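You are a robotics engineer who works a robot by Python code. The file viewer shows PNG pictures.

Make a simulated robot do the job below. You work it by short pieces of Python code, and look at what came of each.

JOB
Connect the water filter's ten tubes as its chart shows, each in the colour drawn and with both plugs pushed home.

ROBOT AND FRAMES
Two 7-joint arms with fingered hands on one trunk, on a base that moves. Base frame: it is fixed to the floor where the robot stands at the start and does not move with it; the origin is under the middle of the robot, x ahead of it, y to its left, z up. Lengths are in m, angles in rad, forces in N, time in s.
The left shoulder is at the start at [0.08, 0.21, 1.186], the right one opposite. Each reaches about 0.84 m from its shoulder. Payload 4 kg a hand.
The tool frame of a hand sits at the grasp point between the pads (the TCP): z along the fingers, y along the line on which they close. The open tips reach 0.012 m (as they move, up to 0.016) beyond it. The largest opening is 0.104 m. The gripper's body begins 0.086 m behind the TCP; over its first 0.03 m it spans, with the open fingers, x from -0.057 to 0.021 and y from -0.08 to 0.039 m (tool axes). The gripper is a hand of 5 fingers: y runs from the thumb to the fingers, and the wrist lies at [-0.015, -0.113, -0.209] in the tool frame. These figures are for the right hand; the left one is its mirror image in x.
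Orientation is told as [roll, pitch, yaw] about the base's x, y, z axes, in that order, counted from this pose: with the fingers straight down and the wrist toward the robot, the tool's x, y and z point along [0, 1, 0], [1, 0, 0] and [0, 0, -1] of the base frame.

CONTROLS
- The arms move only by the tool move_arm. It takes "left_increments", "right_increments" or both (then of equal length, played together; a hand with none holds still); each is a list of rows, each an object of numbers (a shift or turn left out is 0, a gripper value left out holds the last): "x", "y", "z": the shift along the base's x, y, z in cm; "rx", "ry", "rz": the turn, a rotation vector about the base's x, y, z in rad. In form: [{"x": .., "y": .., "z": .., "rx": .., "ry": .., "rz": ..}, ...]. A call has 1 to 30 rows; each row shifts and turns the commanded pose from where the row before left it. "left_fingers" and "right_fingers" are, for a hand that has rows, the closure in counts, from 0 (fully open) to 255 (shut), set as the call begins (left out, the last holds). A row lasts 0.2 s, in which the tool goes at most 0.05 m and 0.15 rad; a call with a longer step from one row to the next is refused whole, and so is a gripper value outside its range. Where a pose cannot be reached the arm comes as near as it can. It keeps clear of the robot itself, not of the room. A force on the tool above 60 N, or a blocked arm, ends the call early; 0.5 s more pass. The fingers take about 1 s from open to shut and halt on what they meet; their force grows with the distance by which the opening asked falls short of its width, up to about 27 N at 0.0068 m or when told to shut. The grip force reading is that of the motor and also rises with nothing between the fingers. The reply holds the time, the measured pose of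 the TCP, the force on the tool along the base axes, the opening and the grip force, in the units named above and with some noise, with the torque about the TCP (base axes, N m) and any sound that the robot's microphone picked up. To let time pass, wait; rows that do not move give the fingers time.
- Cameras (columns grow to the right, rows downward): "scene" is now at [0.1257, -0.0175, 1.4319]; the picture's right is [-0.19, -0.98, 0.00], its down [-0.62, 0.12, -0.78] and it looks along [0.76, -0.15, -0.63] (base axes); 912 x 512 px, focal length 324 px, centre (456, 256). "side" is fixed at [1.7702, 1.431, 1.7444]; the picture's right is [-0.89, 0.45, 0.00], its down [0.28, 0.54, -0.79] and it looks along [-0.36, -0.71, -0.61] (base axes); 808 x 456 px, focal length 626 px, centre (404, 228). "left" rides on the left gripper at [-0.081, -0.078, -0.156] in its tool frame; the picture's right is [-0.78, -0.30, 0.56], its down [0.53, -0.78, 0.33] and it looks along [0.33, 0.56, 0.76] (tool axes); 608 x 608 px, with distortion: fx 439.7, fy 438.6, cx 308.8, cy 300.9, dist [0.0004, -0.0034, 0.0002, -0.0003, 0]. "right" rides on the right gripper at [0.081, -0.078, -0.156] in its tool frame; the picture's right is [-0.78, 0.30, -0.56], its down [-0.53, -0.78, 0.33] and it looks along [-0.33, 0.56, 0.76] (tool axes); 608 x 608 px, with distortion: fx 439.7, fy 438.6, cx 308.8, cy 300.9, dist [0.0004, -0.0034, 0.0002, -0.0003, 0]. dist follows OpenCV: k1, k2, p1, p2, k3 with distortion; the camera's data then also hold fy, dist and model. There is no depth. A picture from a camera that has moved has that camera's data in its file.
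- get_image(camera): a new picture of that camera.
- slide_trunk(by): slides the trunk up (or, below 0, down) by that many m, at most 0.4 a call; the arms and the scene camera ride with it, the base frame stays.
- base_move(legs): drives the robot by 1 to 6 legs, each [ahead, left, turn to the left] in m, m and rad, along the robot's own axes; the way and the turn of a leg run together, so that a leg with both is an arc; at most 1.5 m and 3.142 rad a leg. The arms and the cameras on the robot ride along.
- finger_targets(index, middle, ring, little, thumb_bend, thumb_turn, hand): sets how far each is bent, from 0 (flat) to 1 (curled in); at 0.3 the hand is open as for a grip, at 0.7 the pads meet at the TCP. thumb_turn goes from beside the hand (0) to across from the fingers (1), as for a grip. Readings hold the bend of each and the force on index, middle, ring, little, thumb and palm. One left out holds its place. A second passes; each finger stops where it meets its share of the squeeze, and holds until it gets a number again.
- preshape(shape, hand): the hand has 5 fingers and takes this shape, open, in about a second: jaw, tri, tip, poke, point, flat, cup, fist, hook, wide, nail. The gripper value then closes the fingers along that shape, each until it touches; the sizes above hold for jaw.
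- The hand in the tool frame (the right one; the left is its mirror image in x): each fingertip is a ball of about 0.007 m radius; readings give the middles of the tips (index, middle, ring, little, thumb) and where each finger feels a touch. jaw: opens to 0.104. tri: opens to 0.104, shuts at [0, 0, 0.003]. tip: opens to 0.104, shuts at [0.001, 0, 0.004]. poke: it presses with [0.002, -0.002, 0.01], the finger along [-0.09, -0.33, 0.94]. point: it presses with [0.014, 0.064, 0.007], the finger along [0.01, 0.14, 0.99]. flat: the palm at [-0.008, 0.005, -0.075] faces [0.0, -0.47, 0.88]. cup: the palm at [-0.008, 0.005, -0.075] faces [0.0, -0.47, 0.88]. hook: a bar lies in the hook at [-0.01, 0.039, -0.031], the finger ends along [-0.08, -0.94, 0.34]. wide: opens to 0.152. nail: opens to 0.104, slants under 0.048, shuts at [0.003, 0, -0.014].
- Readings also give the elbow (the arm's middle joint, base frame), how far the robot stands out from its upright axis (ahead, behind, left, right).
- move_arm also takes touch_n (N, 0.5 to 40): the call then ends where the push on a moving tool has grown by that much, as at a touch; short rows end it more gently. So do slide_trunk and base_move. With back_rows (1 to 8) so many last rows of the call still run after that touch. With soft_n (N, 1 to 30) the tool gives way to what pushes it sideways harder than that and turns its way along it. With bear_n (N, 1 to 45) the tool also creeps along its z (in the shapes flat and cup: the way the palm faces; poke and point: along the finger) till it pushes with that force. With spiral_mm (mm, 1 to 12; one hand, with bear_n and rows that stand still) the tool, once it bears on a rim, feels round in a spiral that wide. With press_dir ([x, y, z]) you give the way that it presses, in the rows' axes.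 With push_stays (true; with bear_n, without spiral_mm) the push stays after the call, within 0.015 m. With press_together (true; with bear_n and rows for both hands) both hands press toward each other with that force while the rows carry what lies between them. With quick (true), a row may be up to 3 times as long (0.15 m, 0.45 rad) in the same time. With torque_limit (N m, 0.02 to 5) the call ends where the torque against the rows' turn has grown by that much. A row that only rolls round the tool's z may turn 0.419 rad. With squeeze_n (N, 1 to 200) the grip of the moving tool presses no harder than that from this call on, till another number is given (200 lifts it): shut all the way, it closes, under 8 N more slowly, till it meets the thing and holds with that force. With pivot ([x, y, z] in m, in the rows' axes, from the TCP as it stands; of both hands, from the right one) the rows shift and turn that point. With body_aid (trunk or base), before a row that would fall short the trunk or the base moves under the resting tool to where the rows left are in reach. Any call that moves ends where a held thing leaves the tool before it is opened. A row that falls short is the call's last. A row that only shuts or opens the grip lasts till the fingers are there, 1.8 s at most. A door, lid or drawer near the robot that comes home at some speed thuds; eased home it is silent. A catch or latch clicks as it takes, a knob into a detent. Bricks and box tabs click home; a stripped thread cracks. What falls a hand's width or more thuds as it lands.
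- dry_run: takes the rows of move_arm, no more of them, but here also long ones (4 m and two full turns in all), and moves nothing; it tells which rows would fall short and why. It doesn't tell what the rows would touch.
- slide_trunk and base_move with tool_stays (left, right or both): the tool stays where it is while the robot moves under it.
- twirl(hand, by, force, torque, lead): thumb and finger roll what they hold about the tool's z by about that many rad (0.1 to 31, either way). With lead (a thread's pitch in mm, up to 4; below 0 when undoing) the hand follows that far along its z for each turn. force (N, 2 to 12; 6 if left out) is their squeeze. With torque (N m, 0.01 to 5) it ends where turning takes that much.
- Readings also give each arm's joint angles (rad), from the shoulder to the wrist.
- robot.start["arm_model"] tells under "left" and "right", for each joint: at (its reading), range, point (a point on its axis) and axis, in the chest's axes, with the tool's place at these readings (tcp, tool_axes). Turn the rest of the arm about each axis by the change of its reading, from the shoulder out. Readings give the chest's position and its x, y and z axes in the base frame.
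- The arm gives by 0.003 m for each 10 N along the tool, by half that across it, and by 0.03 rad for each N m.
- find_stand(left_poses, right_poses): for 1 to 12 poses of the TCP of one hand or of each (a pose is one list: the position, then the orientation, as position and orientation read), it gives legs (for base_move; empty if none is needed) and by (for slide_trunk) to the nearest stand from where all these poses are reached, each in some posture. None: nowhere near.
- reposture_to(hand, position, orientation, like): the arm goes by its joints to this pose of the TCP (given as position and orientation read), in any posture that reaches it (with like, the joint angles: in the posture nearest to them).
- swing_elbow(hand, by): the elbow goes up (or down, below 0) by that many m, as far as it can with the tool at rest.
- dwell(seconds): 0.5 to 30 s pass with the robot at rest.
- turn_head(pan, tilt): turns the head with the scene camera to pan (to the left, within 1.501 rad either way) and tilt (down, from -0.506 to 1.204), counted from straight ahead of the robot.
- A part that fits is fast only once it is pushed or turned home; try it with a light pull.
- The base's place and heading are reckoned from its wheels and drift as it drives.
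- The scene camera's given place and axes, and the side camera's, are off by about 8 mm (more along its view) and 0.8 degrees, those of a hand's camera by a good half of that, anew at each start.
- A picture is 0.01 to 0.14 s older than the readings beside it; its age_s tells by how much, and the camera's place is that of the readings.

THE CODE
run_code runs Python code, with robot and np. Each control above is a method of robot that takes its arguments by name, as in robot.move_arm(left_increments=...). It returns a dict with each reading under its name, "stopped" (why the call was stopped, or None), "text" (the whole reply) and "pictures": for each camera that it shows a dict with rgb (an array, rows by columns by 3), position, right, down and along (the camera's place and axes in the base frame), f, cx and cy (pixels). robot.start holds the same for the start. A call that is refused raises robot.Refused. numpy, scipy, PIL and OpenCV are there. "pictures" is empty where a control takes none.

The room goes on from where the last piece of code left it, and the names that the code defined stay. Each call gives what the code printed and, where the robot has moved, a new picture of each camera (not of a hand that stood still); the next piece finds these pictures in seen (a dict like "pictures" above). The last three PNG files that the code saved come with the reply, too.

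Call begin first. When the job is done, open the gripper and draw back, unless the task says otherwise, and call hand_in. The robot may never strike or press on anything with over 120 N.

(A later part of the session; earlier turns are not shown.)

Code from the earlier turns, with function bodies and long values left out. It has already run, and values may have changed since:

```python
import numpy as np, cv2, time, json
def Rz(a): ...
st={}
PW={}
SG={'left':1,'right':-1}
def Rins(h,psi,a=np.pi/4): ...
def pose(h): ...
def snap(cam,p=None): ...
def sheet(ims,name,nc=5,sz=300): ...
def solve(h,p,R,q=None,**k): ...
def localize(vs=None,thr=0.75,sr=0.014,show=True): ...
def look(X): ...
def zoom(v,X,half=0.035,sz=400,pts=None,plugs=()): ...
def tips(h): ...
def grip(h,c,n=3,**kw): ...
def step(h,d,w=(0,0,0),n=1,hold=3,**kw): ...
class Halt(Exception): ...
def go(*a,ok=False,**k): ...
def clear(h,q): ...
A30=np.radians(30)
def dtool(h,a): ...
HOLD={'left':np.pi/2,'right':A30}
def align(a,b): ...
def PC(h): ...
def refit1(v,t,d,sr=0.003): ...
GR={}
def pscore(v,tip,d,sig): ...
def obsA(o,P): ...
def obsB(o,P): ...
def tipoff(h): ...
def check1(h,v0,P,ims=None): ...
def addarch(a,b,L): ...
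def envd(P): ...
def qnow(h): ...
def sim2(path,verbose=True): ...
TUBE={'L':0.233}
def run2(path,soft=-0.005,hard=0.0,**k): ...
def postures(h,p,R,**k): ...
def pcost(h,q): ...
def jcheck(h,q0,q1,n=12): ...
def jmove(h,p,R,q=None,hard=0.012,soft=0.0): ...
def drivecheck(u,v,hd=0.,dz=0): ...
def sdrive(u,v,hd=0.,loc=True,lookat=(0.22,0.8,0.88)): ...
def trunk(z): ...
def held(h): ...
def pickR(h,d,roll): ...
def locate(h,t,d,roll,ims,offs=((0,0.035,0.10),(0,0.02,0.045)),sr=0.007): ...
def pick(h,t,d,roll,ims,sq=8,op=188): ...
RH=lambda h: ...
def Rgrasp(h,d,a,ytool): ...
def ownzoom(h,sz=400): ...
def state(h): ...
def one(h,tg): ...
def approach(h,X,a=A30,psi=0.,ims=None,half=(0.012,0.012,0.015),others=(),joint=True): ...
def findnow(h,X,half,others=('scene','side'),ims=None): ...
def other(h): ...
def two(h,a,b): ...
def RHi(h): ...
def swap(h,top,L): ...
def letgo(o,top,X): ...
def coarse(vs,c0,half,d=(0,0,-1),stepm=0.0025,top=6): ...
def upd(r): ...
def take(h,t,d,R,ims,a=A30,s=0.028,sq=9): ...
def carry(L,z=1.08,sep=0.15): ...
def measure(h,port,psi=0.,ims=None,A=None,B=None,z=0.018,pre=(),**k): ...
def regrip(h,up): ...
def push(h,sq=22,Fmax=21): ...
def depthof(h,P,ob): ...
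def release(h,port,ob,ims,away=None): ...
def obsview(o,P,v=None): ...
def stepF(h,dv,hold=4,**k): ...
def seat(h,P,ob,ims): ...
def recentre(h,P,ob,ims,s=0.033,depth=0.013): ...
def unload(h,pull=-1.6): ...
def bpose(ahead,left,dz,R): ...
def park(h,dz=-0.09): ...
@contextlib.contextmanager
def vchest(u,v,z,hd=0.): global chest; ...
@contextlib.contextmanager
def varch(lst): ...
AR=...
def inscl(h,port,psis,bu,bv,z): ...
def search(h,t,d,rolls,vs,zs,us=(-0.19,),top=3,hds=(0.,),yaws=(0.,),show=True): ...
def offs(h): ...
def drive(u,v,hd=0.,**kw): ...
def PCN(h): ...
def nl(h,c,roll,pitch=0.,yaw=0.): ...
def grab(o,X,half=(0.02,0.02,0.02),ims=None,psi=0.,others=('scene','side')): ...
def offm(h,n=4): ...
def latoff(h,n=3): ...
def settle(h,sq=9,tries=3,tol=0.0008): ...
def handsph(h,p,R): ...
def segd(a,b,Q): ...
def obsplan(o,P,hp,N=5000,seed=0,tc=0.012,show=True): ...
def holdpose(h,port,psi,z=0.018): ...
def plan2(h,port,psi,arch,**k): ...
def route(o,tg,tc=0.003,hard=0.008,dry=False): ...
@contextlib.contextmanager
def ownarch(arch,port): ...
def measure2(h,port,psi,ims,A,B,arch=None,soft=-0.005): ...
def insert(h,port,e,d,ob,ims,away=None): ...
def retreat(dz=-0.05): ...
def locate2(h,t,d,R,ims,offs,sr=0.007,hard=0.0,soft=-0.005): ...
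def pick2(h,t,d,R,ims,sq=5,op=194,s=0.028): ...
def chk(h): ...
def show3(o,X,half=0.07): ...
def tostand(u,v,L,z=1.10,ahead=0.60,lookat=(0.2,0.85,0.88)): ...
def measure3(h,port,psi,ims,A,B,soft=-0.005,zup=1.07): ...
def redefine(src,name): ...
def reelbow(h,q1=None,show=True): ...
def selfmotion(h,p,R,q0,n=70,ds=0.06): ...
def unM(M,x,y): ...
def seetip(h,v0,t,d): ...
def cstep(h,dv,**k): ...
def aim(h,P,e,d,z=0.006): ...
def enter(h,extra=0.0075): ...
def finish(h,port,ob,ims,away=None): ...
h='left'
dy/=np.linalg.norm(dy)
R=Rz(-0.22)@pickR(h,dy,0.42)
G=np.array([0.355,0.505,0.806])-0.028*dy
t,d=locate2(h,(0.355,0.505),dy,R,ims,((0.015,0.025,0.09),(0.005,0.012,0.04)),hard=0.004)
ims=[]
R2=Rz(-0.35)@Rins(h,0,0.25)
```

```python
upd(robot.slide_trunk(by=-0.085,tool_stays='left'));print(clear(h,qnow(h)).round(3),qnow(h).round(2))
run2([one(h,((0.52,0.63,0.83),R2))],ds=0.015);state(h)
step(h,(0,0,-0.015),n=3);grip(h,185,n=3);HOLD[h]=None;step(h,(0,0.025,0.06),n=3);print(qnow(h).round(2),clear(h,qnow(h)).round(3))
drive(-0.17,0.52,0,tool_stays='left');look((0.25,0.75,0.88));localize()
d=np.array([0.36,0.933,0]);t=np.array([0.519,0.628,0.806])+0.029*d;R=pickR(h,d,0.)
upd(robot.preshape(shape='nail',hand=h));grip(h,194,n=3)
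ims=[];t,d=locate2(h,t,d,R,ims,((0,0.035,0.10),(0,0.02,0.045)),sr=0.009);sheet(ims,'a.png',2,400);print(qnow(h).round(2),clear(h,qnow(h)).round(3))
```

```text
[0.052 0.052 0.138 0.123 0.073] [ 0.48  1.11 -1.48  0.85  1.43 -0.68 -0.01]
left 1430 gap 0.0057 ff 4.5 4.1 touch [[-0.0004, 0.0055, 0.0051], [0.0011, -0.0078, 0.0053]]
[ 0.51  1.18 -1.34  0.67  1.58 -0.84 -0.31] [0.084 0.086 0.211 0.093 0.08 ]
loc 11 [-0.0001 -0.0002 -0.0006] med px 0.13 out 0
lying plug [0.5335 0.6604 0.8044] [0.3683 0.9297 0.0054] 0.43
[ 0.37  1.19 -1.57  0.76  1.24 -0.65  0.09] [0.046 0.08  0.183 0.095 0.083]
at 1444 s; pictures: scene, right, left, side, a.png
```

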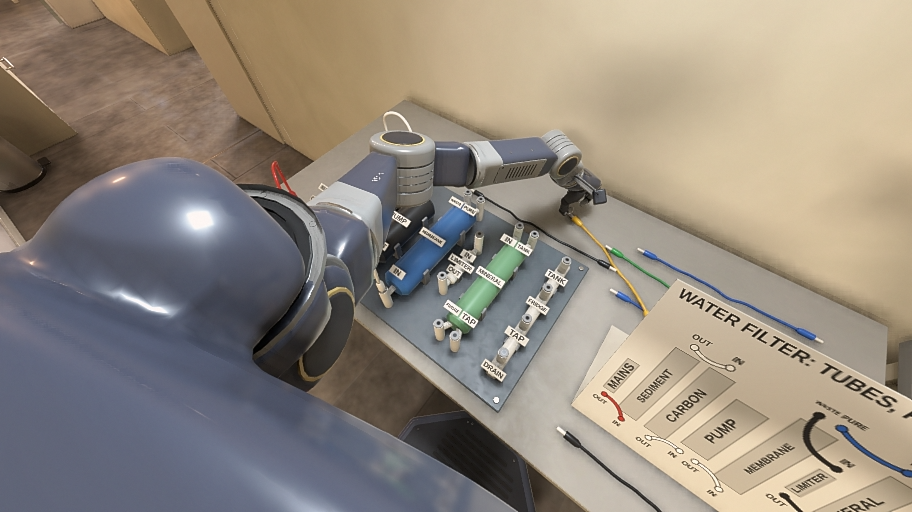

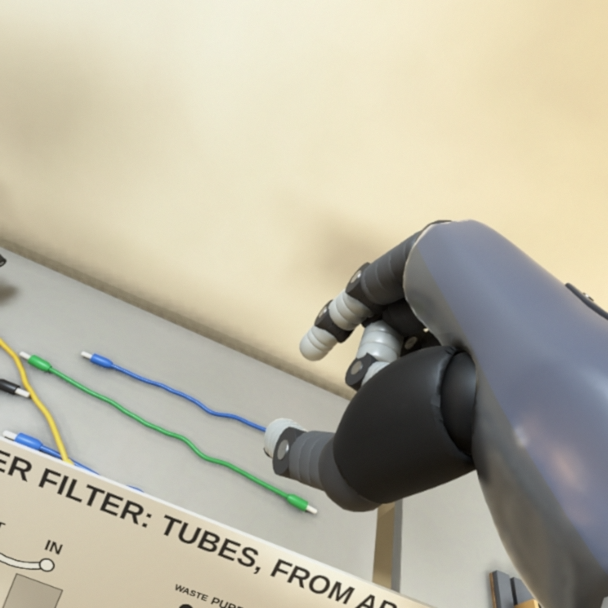

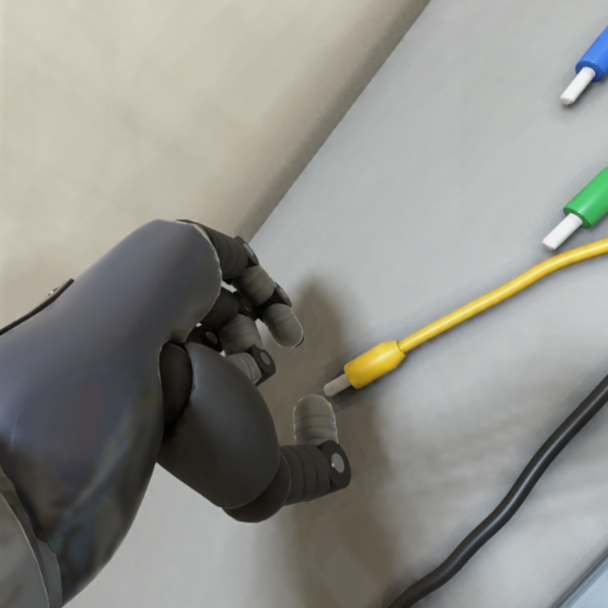

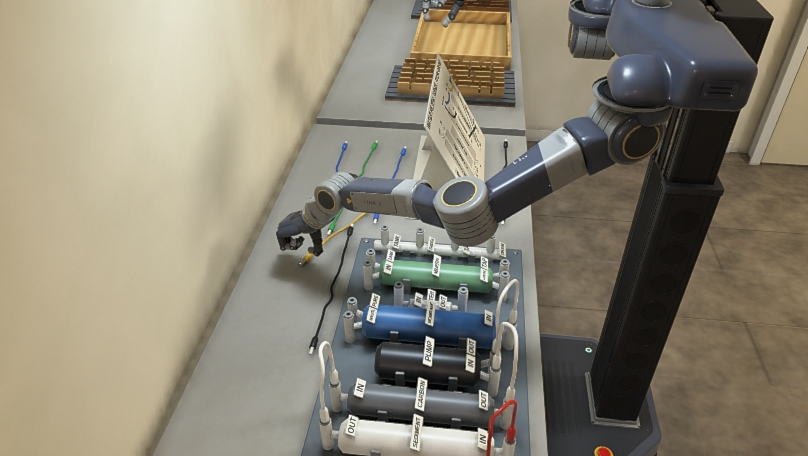

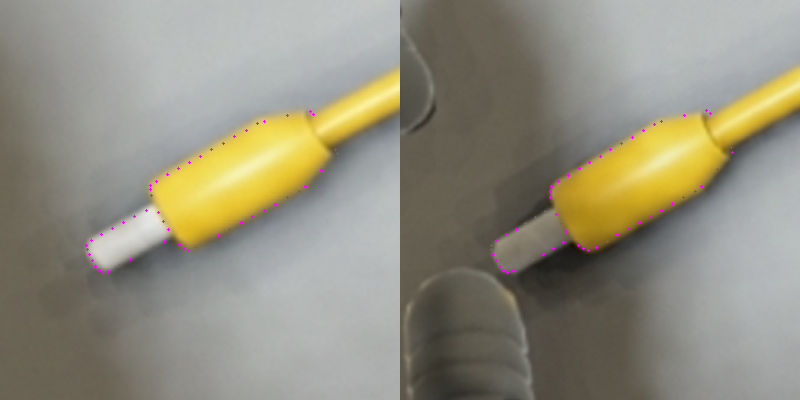

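```python
R=pickR(h,np.r_[d[:2],0]/np.linalg.norm(d[:2]),0.);ims=[]
pick2(h,t,d,R,ims);x=offm(h,3);print(x)
if abs(x[2])>1.0 or st[h+'_finger forces'][0]<4.5: raise Halt('poor pinch')
TUBE['L']=0.233
run2([nl(h,(0.50,0.60,0.92),-0.2,0.05,-0.25)],ds=0.02,dr=0.08);chk(h)
trunk(1.31);chk(h)
for p_ in(nl(h,(0.465,0.58,1.09),-0.5,0.15,-0.1),nl(h,(0.45,0.60,1.20),-0.6,0.25)): run2([p_],ds=0.02,dr=0.08);chk(h)
trunk(1.39);sdrive(-0.26,0.78,0,lookat=(0.25,0.8,0.95));chk(h)
top=np.array([0.28,0.86,1.27]);run2([nl(h,top,-0.55,0.3)],ds=0.02);chk(h)
o='right';grip(o,165,n=1);X=top+[0.012,-0.061,-0.281]
jmove(o,X+[-0.03,-0.10,0.04],Rins(o,0,A30));chk(h)
vs=show3(o,X)
```

```text
touch at [-2.4 -1.8  1.1] [1.8, 0.0, 0.0, 0.0, 0.4, 0.0] [[-0.0061, 0.0155, -0.0064], None, None, None, [-0.0024, -0.0199, -0.0076]]
left 1457 gap 0.0084 ff 7.7 5.0 touch [[-0.0044, 0.0081, -0.0122], [-0.0038, -0.0071, -0.0156]]
left 1459 gap 0.0075 ff 7.8 7.6 touch [[-0.0034, 0.0051, -0.0135], [-0.003, -0.0085, -0.0157]]
[ 0.2 -0.1  0.2]
[0.4 0.2 0.2]
off left 0.004 0.003 [0.5042 0.601  0.9045]
left 1462 gap 0.0075 f 7.8 off [ 0.8  0.2 -0. ]
left 1464 gap 0.0075 f 7.8 off [0.6 0.1 0.3]
left 1466 gap 0.0073 f 7.8 off [ 0.   1.  -0.1]
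left 1469 gap 0.0073 f 7.7 off [0.5 0.7 0.6]
loc 11 [ 0.0001 -0.0032 -0.0007] med px 0.07 out 0
base [-0.2641  0.7876  0.0095] chest z 1.389
left 1475 gap 0.0071 f 7.7 off [0.2 0.6 0.4]
left 1476 gap 0.0072 f 7.9 off [0.5 0.5 0. ]
left 1483 gap 0.0074 f 7.7 off [ 0.6  0.4 -0.3]
at 1485 s; pictures: scene, right, left, side, a.png
```

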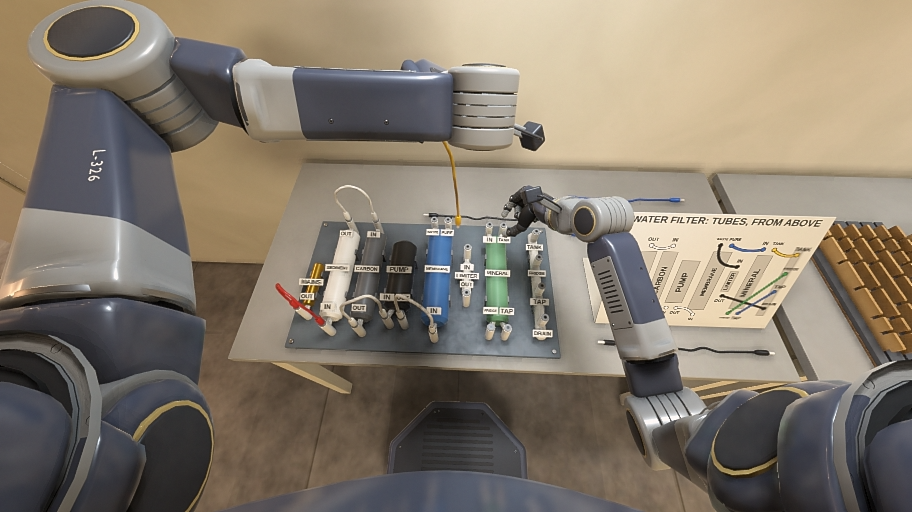

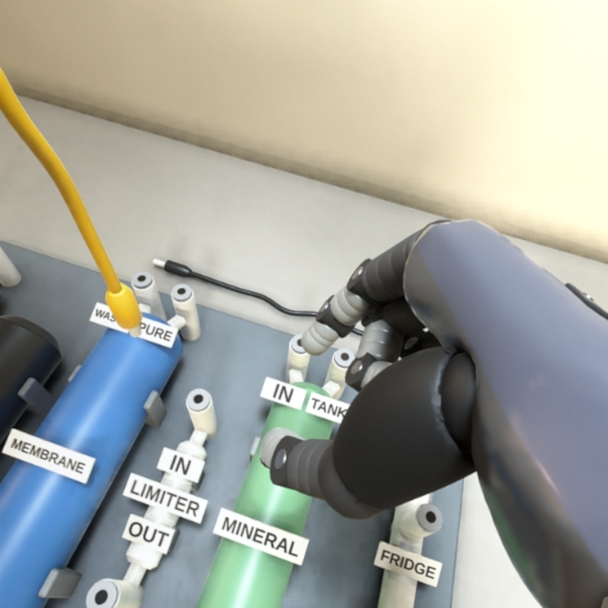

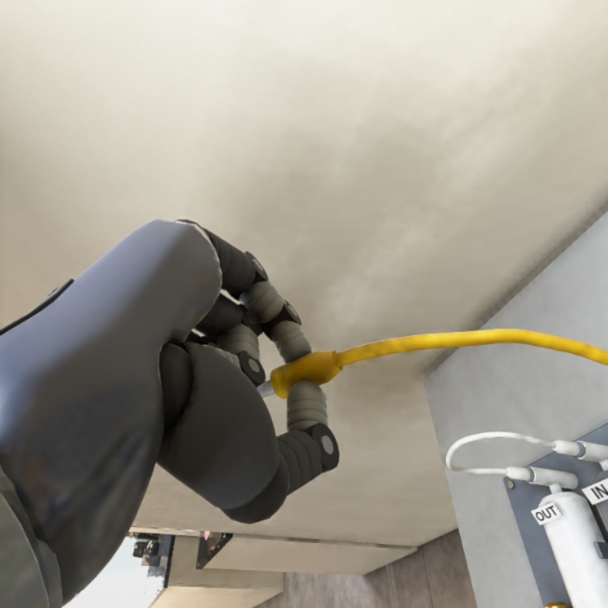

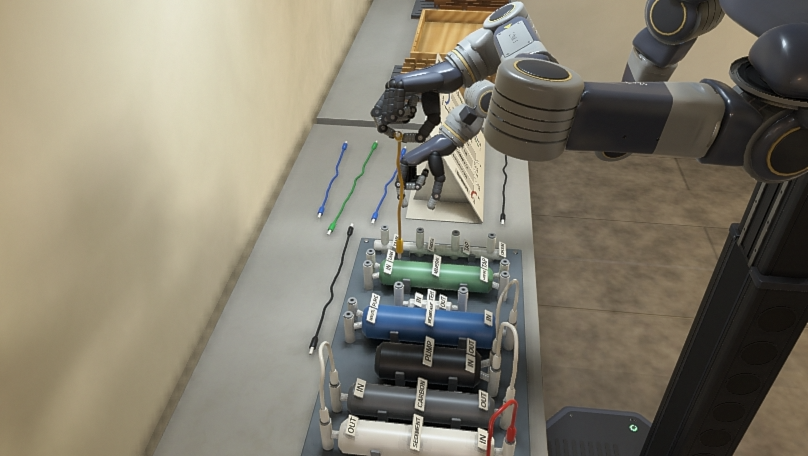

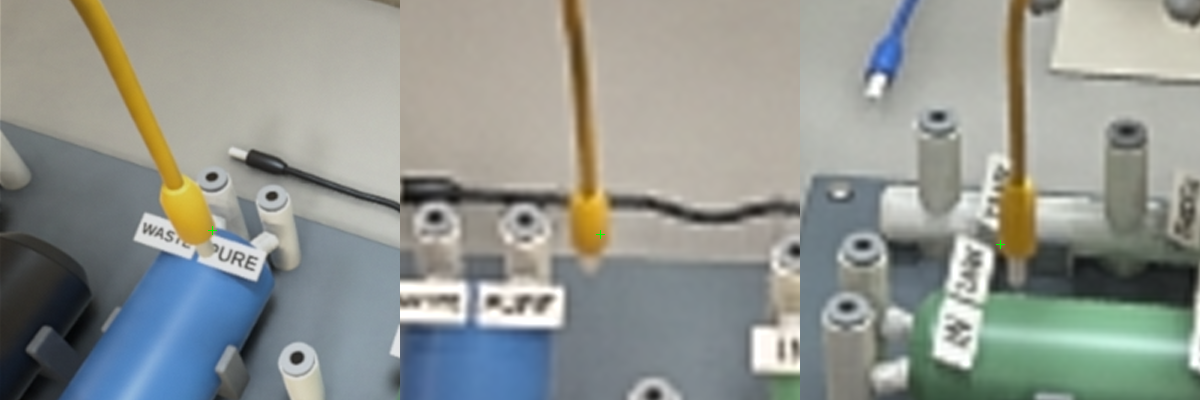

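```python
def good(h):
    e,lt=latoff(h)
    if e is None or abs(e)>0.0012 or st[h+'_finger forces'][0]<5.0 or st[h+'_finger_gap']<0.003: raise Halt('pinch not good enough')
ims=[]
try:
    grab(o,X+[-0.006,0.003,-0.012],(0.008,0.008,0.008),ims);settle(o);ims.append(ownzoom(o));good(o)
finally: sheet(ims,'b.png',6,270);chk(h)
TUBE['L']=0.243
top=np.array([0.28,0.80,1.26]);run2(swap(o,top,0.243),ds=0.025,quiet=True);chk(o);chk(h)
X=top+[-0.01,0.112,-0.238];letgo(h,top,X+[-0.014,0,0]);chk(o)
vs=show3(h,X)
```

```text
hanging [0.2857 0.8024 0.9763] [-0.0011  0.002  -1.    ] 0.46
hanging [0.2862 0.8047 0.9783] [ 0.0019  0.0443 -0.999 ] 0.4
 err mm [0.5 0.1 0.3] lat -0.1 0.34
right 1495 gap 0.0 ff 0.0 0.1 touch []
left 1495 gap 0.0074 f 7.5 off [ 0.2  1.  -0.1]
Traceback (most recent call last):
  File "code158", line 6, in <module>
    grab(o,X+[-0.006,0.003,-0.012],(0.008,0.008,0.008),ims);settle(o);ims.append(ownzoom(o));good(o)
    ~~~~^^^^^^^^^^^^^^^^^^^^^^^^^^^^^^^^^^^^^^^^^^^^^^^^^^^
  File "code112", line 9, in grab
    take(o,t2,d2,R,ims);print(offs(o))
    ~~~~^^^^^^^^^^^^^^^
  File "code74", line 23, in take
    if not held(h) or st[h+'_finger_gap']<0.003: raise Halt('not held')
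                                                 ^^^^^^^^^^^^^^^^^^^^^^
Halt: not held
at 1495 s; pictures: scene, right, side, b.png
```

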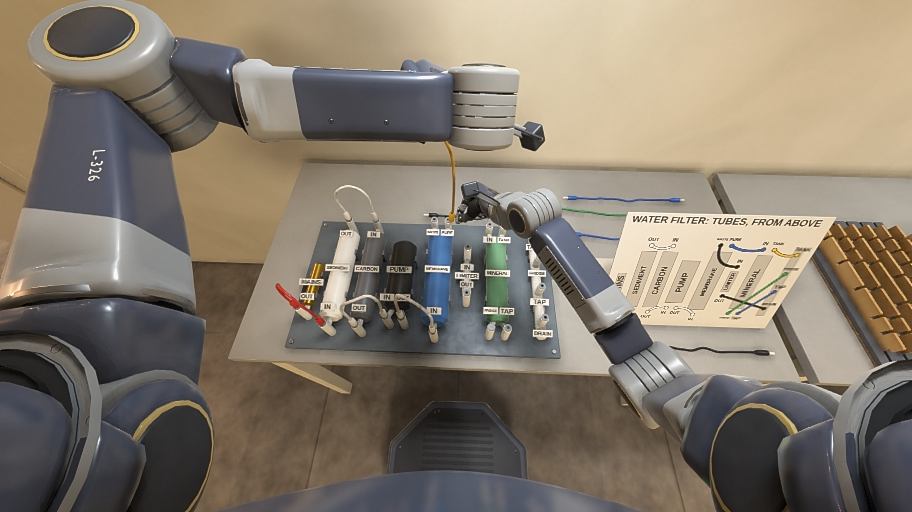

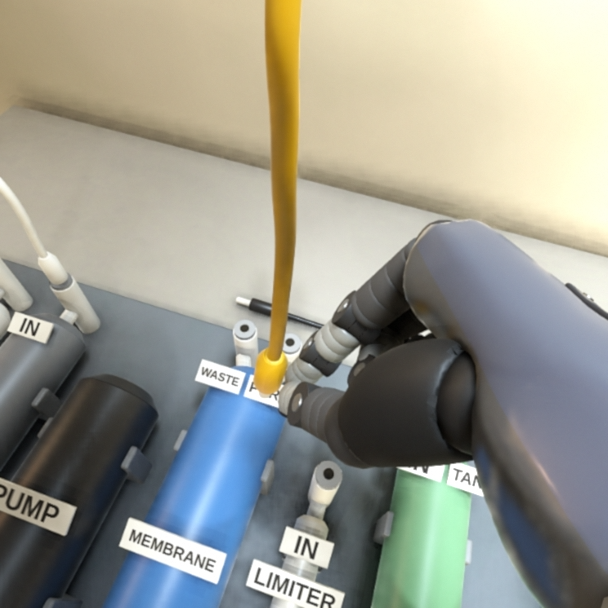

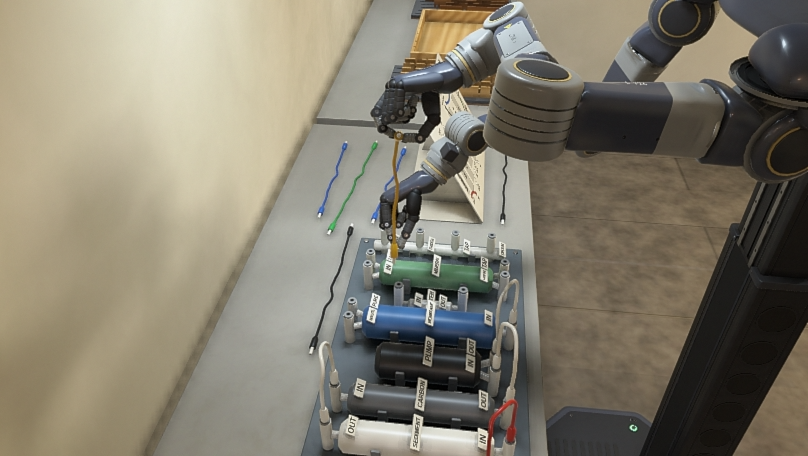

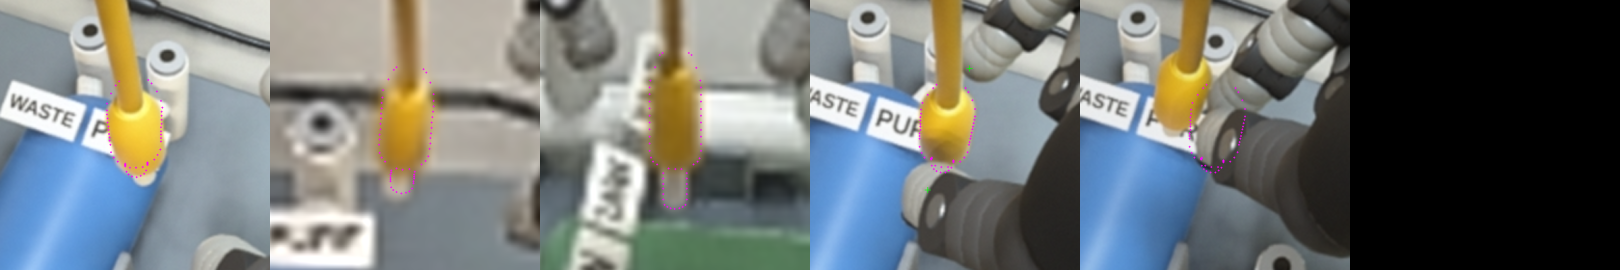

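```python
def take(h,t,d,R,ims,a=A30,s=0.028,sq=9,bias=0.0):
    Rg=align(R@dtool(h,a),d)@R;lt=Rg@np.array([-SG[h]*np.cos(a),0,np.sin(a)])
    go(**{h:(t-s*d+bias*lt-Rg@PC(h),Rg)},ds=0.012,hold=2,quiet=True);grip(h,192,n=2)
    for i in range(4):
        v=snap(h);t,d,sc_=refit1(v,t,d);p,Rc=pose(h);e=t-s*d+bias*lt-p-Rc@PC(h);lat=e@lt;print(' err mm',(e*1000).round(1),'lat',round(lat*1000,1),round(sc_,2))
        if abs(lat)<0.0007 and abs(e@Rc[:,1])<0.0025 or i==3: break
        step(h,e*0.8,hold=2)
    ims.append(zoom(v,t-0.022*d,plugs=[(t,d)],pts=tips(h)[[0,4]]))
    p,R=pose(h);grip(h,255,n=5,squeeze_n=4);state(h)
    if st[h+'_finger_gap']>0.003: grip(h,255,n=3,squeeze_n=sq);state(h)
    ims.append(zoom(snap(h),t-0.022*d,plugs=[(t,d)]))
    if not held(h) or st[h+'_finger_gap']<0.0022: raise Halt('not held')
    HOLD[h]=a;GR[h]=(PC(h)+s*(R.T@d),R.T@d)
BIAS={'right':0.0008,'left':0.0}
def grab(o,X,half=(0.02,0.02,0.02),ims=None,psi=0.,others=('scene','side'),tries=3):
    ims=[] if ims is None else ims
    t,d,s=findnow(o,X,half,others)
    if s<0.2: raise Halt('plug not found')
    R=Rins(o,psi,A30);out=Rz(psi)@np.array([0,SG[o],0.])
    for k in range(tries):
        Rg=align((0,0,-1),d)@R
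        run2([one(o,(t-0.028*d+0.032*out-Rg@PC(o),Rg))],hold=2 if k==0 else 12,ds=0.02,quiet=True);im=[]
        t2,d2,s=findnow(o,t,(0.005,0.005,0.005),others,im)
        if s<0.2 or np.linalg.norm(t2-t)>0.009: ims+=im;raise Halt('second look differs')
        try:
            take(o,t2,d2,R,im,bias=BIAS[o]);settle(o);ims+=im;return
        except Halt as ex:
            print('retry:',ex);HOLD[o]=None;grip(o,165,n=4);t,d=t2,d2
            if k==tries-1: ims+=im;raise
grip(o,165,n=4);step(o,(0,-0.035,0),n=3,hold=12)
ims=[]
try:
    grab(o,X+[-0.006,0.004,-0.012],(0.006,0.006,0.006),ims);ims.append(ownzoom(o));good(o)
finally: sheet(ims,'b.png',6,270);chk(h)
TUBE['L']=0.243
top=np.array([0.28,0.80,1.26]);run2(swap(o,top,0.243),ds=0.025,quiet=True);chk(o);chk(h)
X=top+[-0.01,0.112,-0.238];letgo(h,top,X+[-0.014,0,0]);chk(o)
vs=show3(h,X)
```

```text
hanging [0.2953 0.7989 0.975 ] [ 0.0214 -0.0266 -0.9994] 0.43
hanging [0.2934 0.8006 0.9758] [ 0.0019 -0.0379 -0.9993] 0.43
 err mm [ 0.2 -0.1  0.5] lat -0.1 0.35
right 1506 gap 0.0082 ff 4.3 4.2 touch [[0.0011, 0.0077, 0.0044], [-0.0004, -0.0061, 0.0032]]
right 1507 gap 0.0068 ff 9.2 9.2 touch [[0.0001, 0.0061, 0.0039], [0.0002, -0.006, 0.0028]]
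  lat by tips -0.3 by pc -0.3 gap 0.0064 9.2
right 1508 gap 0.0064 ff 9.2 9.2 touch [[0.0005, 0.0069, 0.0037], [-0.0002, -0.0064, 0.0035]]
  lat by tips 0.1 by pc 0.0 gap 0.0064 9.2
left 1509 gap 0.007 f 7.8 off [ 0.   0.1 -0.2]
right 1514 gap 0.0073 f 8.8 off [ 0.8  0.8 -0.2]
left 1514 gap 0.0064 f 7.7 off [ 0.1  1.4 -1. ]
off left 0.0043 0.004 [0.2577 0.9784 1.0455]
right 1522 gap 0.0076 f 8.8 off [-0.1  0.8 -0.3]
at 1522 s; pictures: scene, right, left, side, b.png, a.png
```

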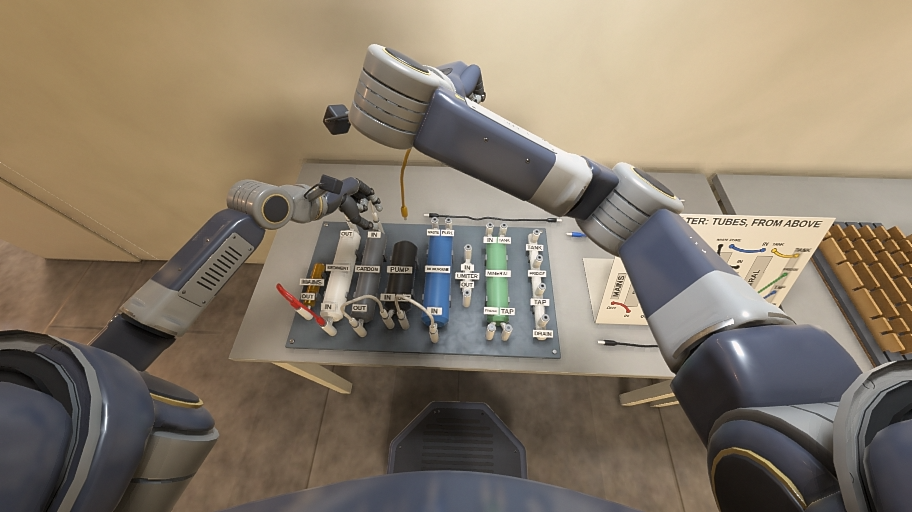

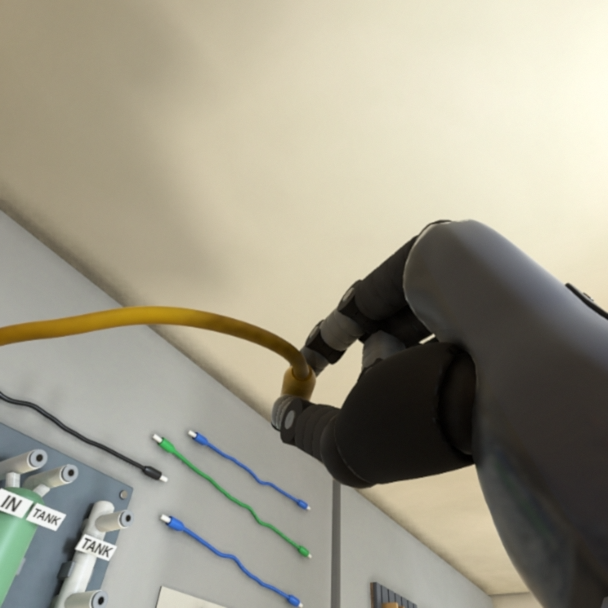

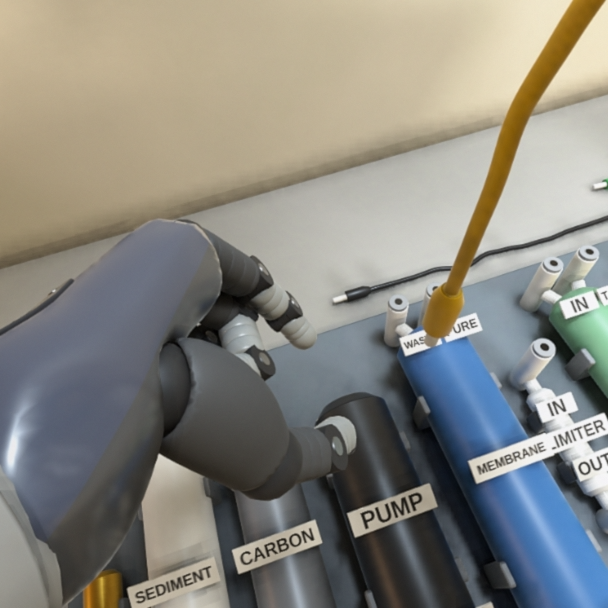

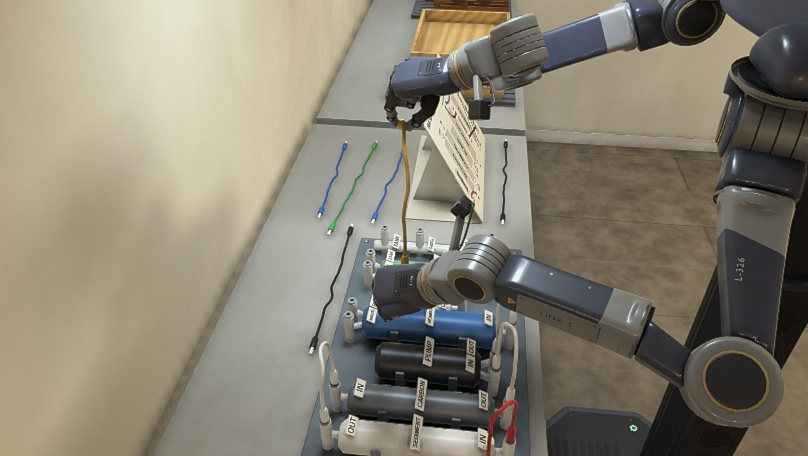

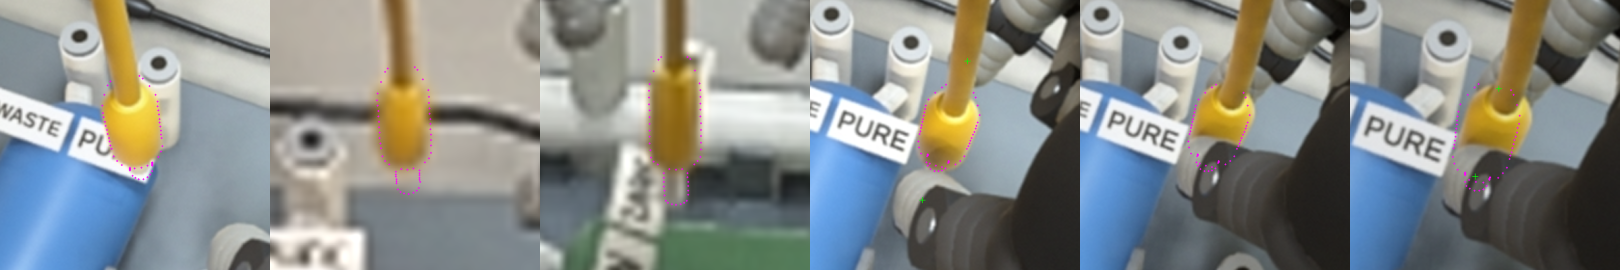

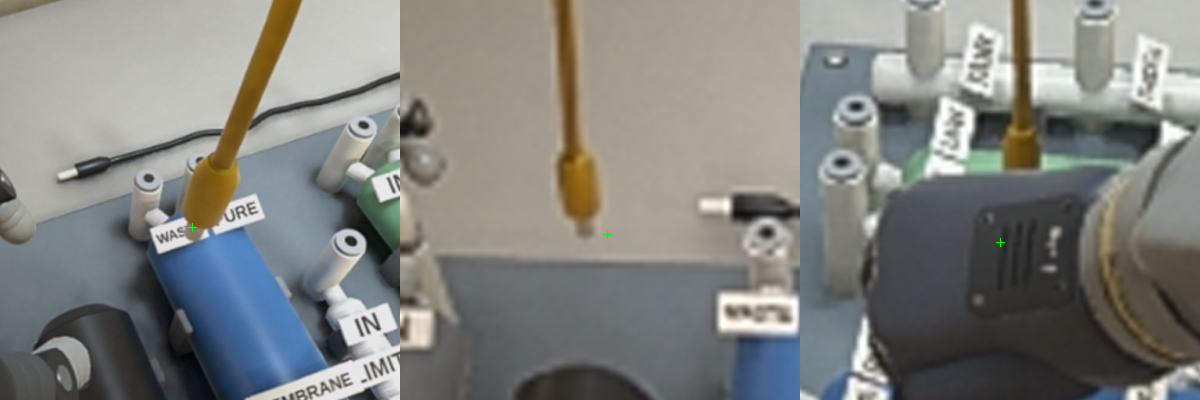

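```python
ims=[]
try:
    grab(h,X+[-0.007,0.008,0.005],(0.008,0.008,0.008),ims,others=('scene',));ims.append(ownzoom(h));good(h)
finally: sheet(ims,'a.png',6,270);chk(o)
tostand(-0.23,0.72,0.243,z=1.11,ahead=0.58,lookat=(0.25,0.7,0.88))
h='right';o='left';port='tank'
for psi in(-0.4,-0.55,-0.7):
    for z in(0.05,-0.014):
        q,e=solve(h,*holdpose(h,port,psi,z),qnow(h),it=40);print(psi,z,round(e,4),clear(h,q).round(3),q.round(2))
```

```text
hanging [0.2625 0.9175 1.0342] [ 0.0269  0.0563 -0.9981] 0.48
hanging [0.2635 0.9175 1.0326] [ 0.0037  0.0447 -0.999 ] 0.45
 err mm [-0.1  3.   2.5] lat -3.1 0.38
 err mm [ 0.6 -1.   1. ] lat 1.0 0.37
 err mm [-1.1 -3.  -2. ] lat 3.1 0.33
 err mm [-0.6  1.2 -0.9] lat -1.1 0.36
left 1531 gap 0.0117 ff 3.8 4.0 touch [[0.0001, 0.0072, 0.0025], [-0.0003, -0.0059, 0.0028]]
left 1532 gap 0.0097 ff 7.9 8.2 touch [[-0.0003, 0.0055, 0.0035], [-0.0003, -0.007, 0.0031]]
  lat by tips -0.6 by pc -0.6 gap 0.0097 7.9
left 1532 gap 0.0097 ff 7.9 8.1 touch [[0.0003, 0.0064, 0.0024], [-0.0006, -0.0062, 0.0029]]
  lat by tips -0.6 by pc -0.6 gap 0.0097 7.9
right 1534 gap 0.0081 f 8.5 off [0.8 0.6 0.4]
loc 10 [0.0009 0.0013 0.0007] med px 0.06 out 0
base [-0.2266  0.7126 -0.0002] chest z 1.388
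left 1542 gap 0.0089 f 8.8 off [ 0.6 -0.3 -0.4]
right 1542 gap 0.0077 f 8.5 off [0.2 0.7 0.1]
-0.4 0.05 0.0 [0.166 0.082 0.045 0.279 0.328] [ 0.54  0.35 -0.81  1.42  0.17 -0.91  0.87]
-0.4 -0.014 0.0 [0.102 0.02  0.039 0.279 0.307] [ 0.51  0.32 -0.81  1.22  0.16 -0.7   0.86]
-0.55 0.05 0.0 [0.166 0.083 0.053 0.283 0.309] [ 0.48  0.32 -0.8   1.44 -0.01 -0.95  1.11]
-0.55 -0.014 0.0 [0.102 0.02  0.054 0.283 0.289] [ 0.45  0.3  -0.79  1.24 -0.06 -0.75  1.15]
-0.7 0.05 0.0 [0.166 0.083 0.058 0.288 0.291] [ 0.4   0.32 -0.78  1.44 -0.17 -1.02  1.35]
-0.7 -0.014 0.0 [0.102 0.021 0.067 0.288 0.268] [ 0.37  0.29 -0.77  1.25 -0.24 -0.82  1.43]
at 1542 s; pictures: scene, right, left, side, a.png
```

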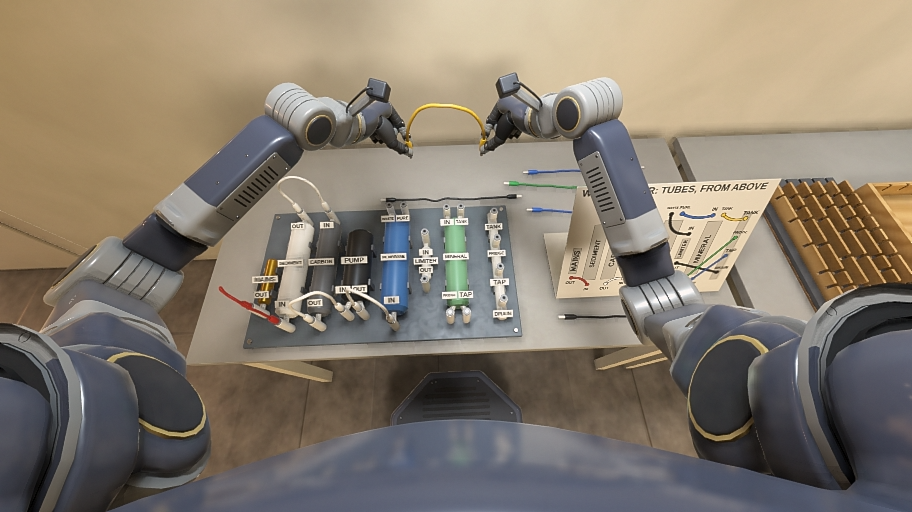

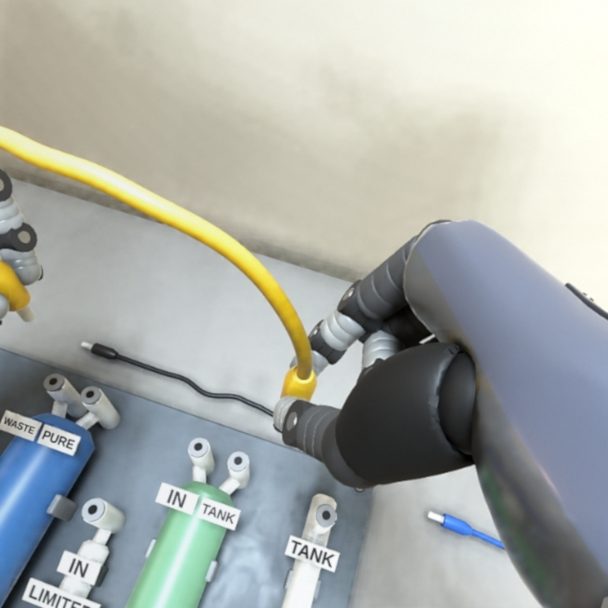

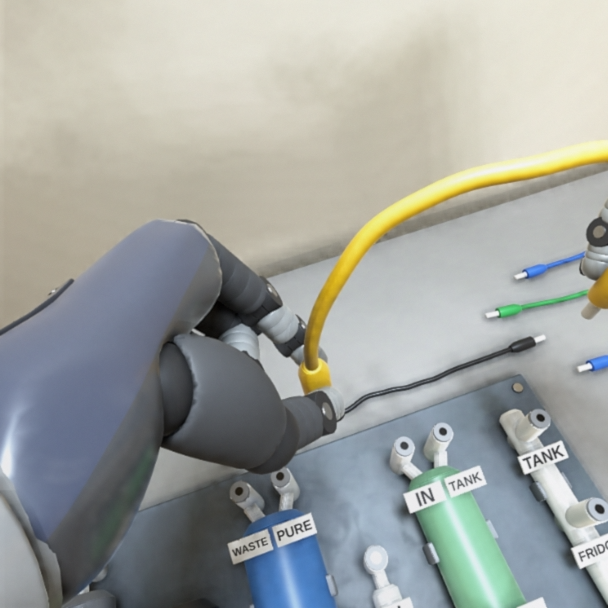

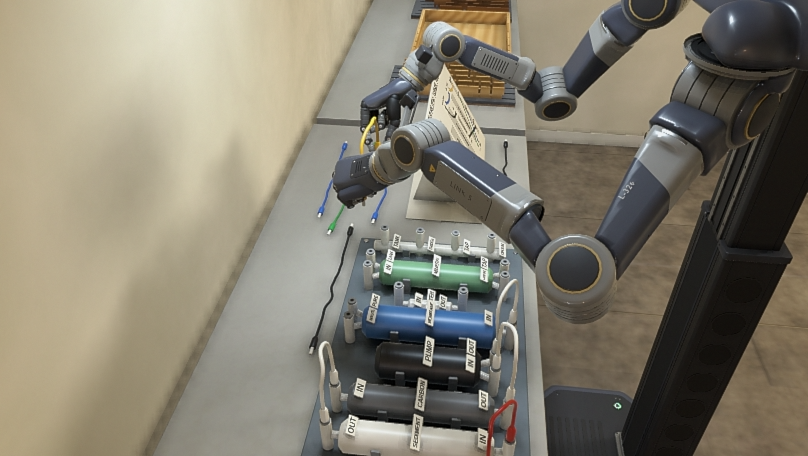

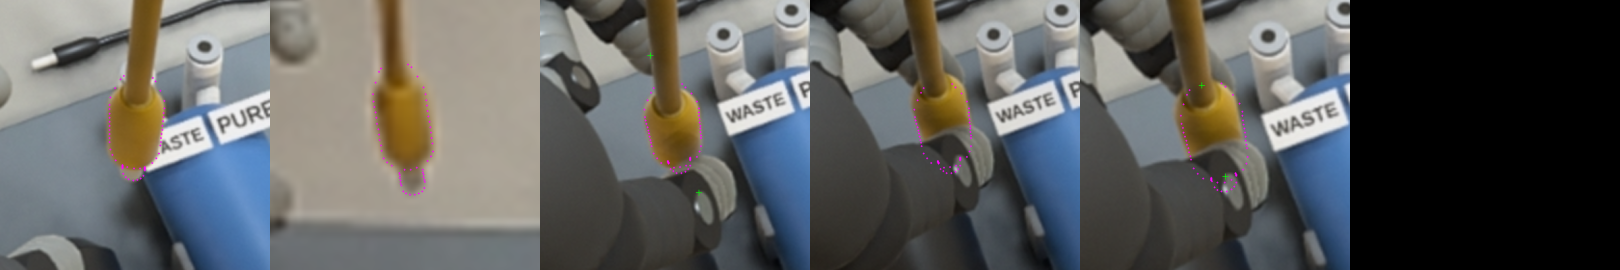

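```python
def aimcheck(h,e,d):
    p,R=pose(h);tip=p+R@PC(h)+0.028*d;Rv=align(d,(0,0,-1));p2=tip-e+[0,0,-0.014]-Rv@(tip-p)
    q,err=solve(h,p2,Rv@R,qnow(h),it=30,margin=0.0);c=clear(h,q);print('after straightening',round(err,4),c.round(3),q.round(2));return c
psi=-0.7;A,B=obsplan(o,PW[port],holdpose(h,port,psi))
ims=[]
try: P,e,d,oa,ob=measure3(h,port,psi,ims,A,B);aimcheck(h,e,d)
finally:
    if ims: sheet(ims,'a.png',2,400)
    chk(h);chk(o)
```

```text
obs 250 angle 0.77 [(array([0.006, 0.143, 0.057]), np.float64(1.36), np.float64(1.11)), (array([-0.083,  0.059,  0.074]), np.float64(1.52), np.float64(0.33))]
stereo tip-port [ 2.2 -0.1 17.2] kin [ 1.   1.2 16.1] d [ 0.013  0.016 -1.   ] 0.31
after straightening 0.0 [0.102 0.019 0.071 0.288 0.265] [ 0.37  0.3  -0.78  1.24 -0.25 -0.84  1.43]
right 1549 gap 0.007 f 8.8 off [-0.6  0.5 -0.6]
left 1549 gap 0.0089 f 8.4 off [ 0.1  0.1 -0.7]
at 1550 s; pictures: scene, right, left, side, a.png
```

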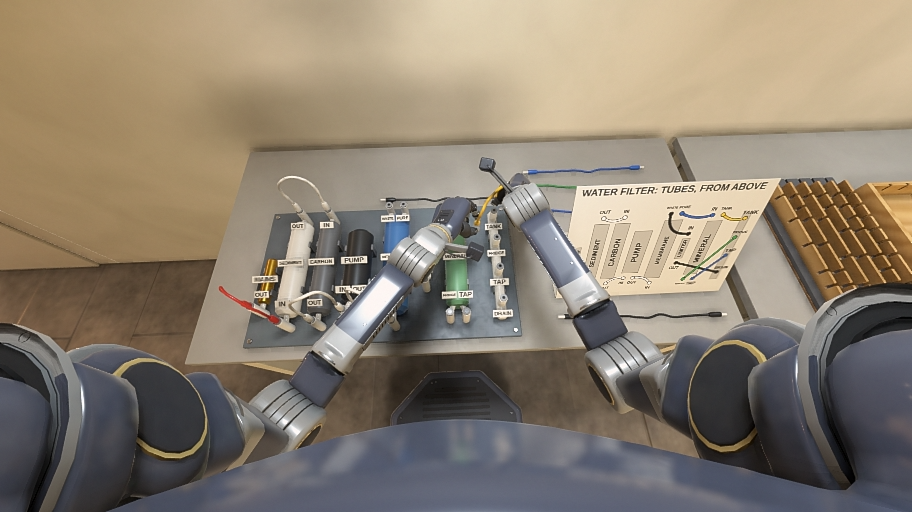

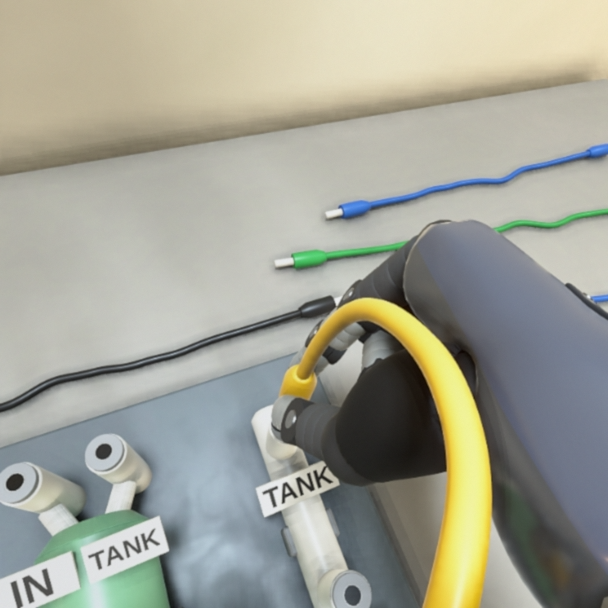

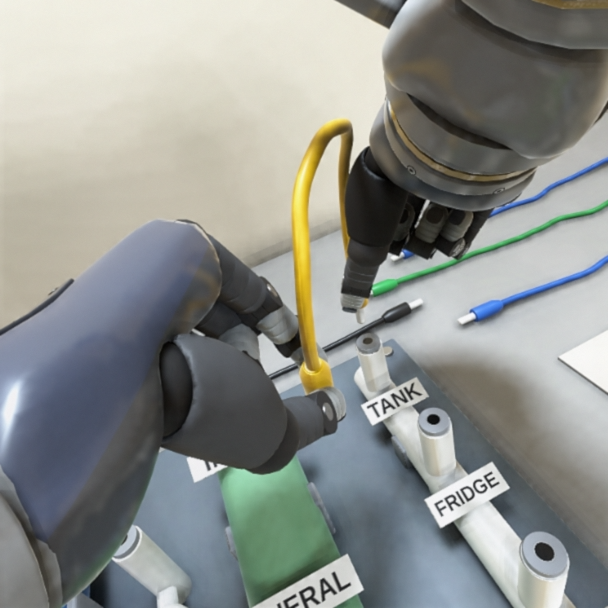

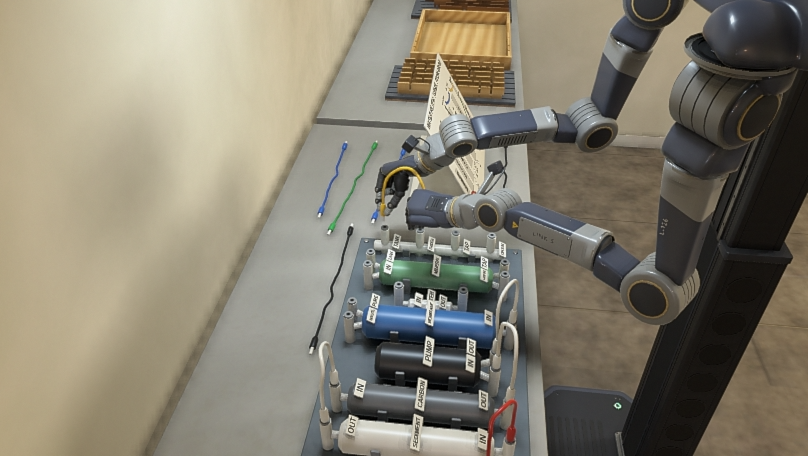

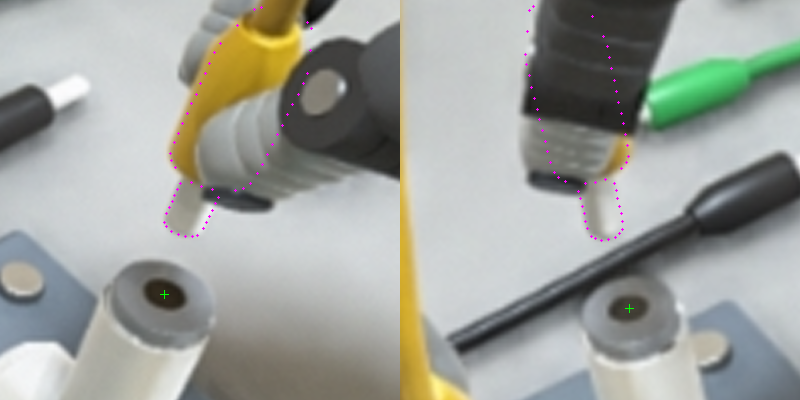

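```python
ims=[]
try: insert(h,port,e,d,ob,ims,away=np.array([-0.012,-0.022,0.04]))
finally: sheet(ims,'b.png',4,400);chk(o)
p,R=pose(h);run2([one(h,(p+[-0.03,0.0,0.05],R))],hard=0.015)
h='left';o='right';port='min_tank';psi=0.
A,B=plan2(h,port,psi,AR['yellow']);print(sim2([one(h,holdpose(h,port,psi,0.05))]))
```

```text
check side/up [0.75 0.  ]
 enter [(np.float64(4.5), 0.0), (np.float64(3.0), -0.1), (np.float64(1.5), -0.5), (np.float64(0.0), 0.2), (np.float64(-1.5), 0.2), (np.float64(-3.0), -0.3), (np.float64(-4.5), -0.0), (np.float64(-6.0), 2.2), (np.float64(-7.5), 3.4), (np.float64(-9.0), 4.3), (np.float64(-10.5), 5.8), (np.float64(-12.0), 4.8), (np.float64(-13.5), 5.6), (np.float64(-15.0), 6.9)] onset -4.7
 recentre [1.7, 1.6, -0.7]
 grip 21.1 [[0.0011, 0.006, 0.0046], [-0.0001, -0.007, 0.0037]]
 push [([0, 0, -10], [-1, 1, 3], 21), ([2, 0, -9], [-1, 0, 6], 22), ([1, 0, -9], [-2, 0, 7], 22), ([2, 0, -11], [-2, -1, 9], 22), ([1, 0, -11], [-1, 0, 10], 23), ([1, -1, -11], [-2, 0, 13], 23), ([0, -1, -16], [-1, 0, 11], 23)] ['heard: snap']
 unload [7.7, 4.6, 0.9]
left 1589 gap 0.0086 f 8.6 off [ 0.3  0.8 -0.6]
obs 250 angle 0.73 [(array([-0.09 , -0.074,  0.052]), np.float64(1.42), np.float64(-0.59)), (array([-0.07 , -0.033,  0.046]), np.float64(1.29), np.float64(0.13))]
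ik 0.0000 arms 0.030 tab/filt/chart/wall/tubes [0.162 0.076 0.209 0.253 0.037] span 0.000
[[0.     0.0295 0.0761 0.     0.0374]]
at 1590 s; pictures: scene, right, side, b.png
```

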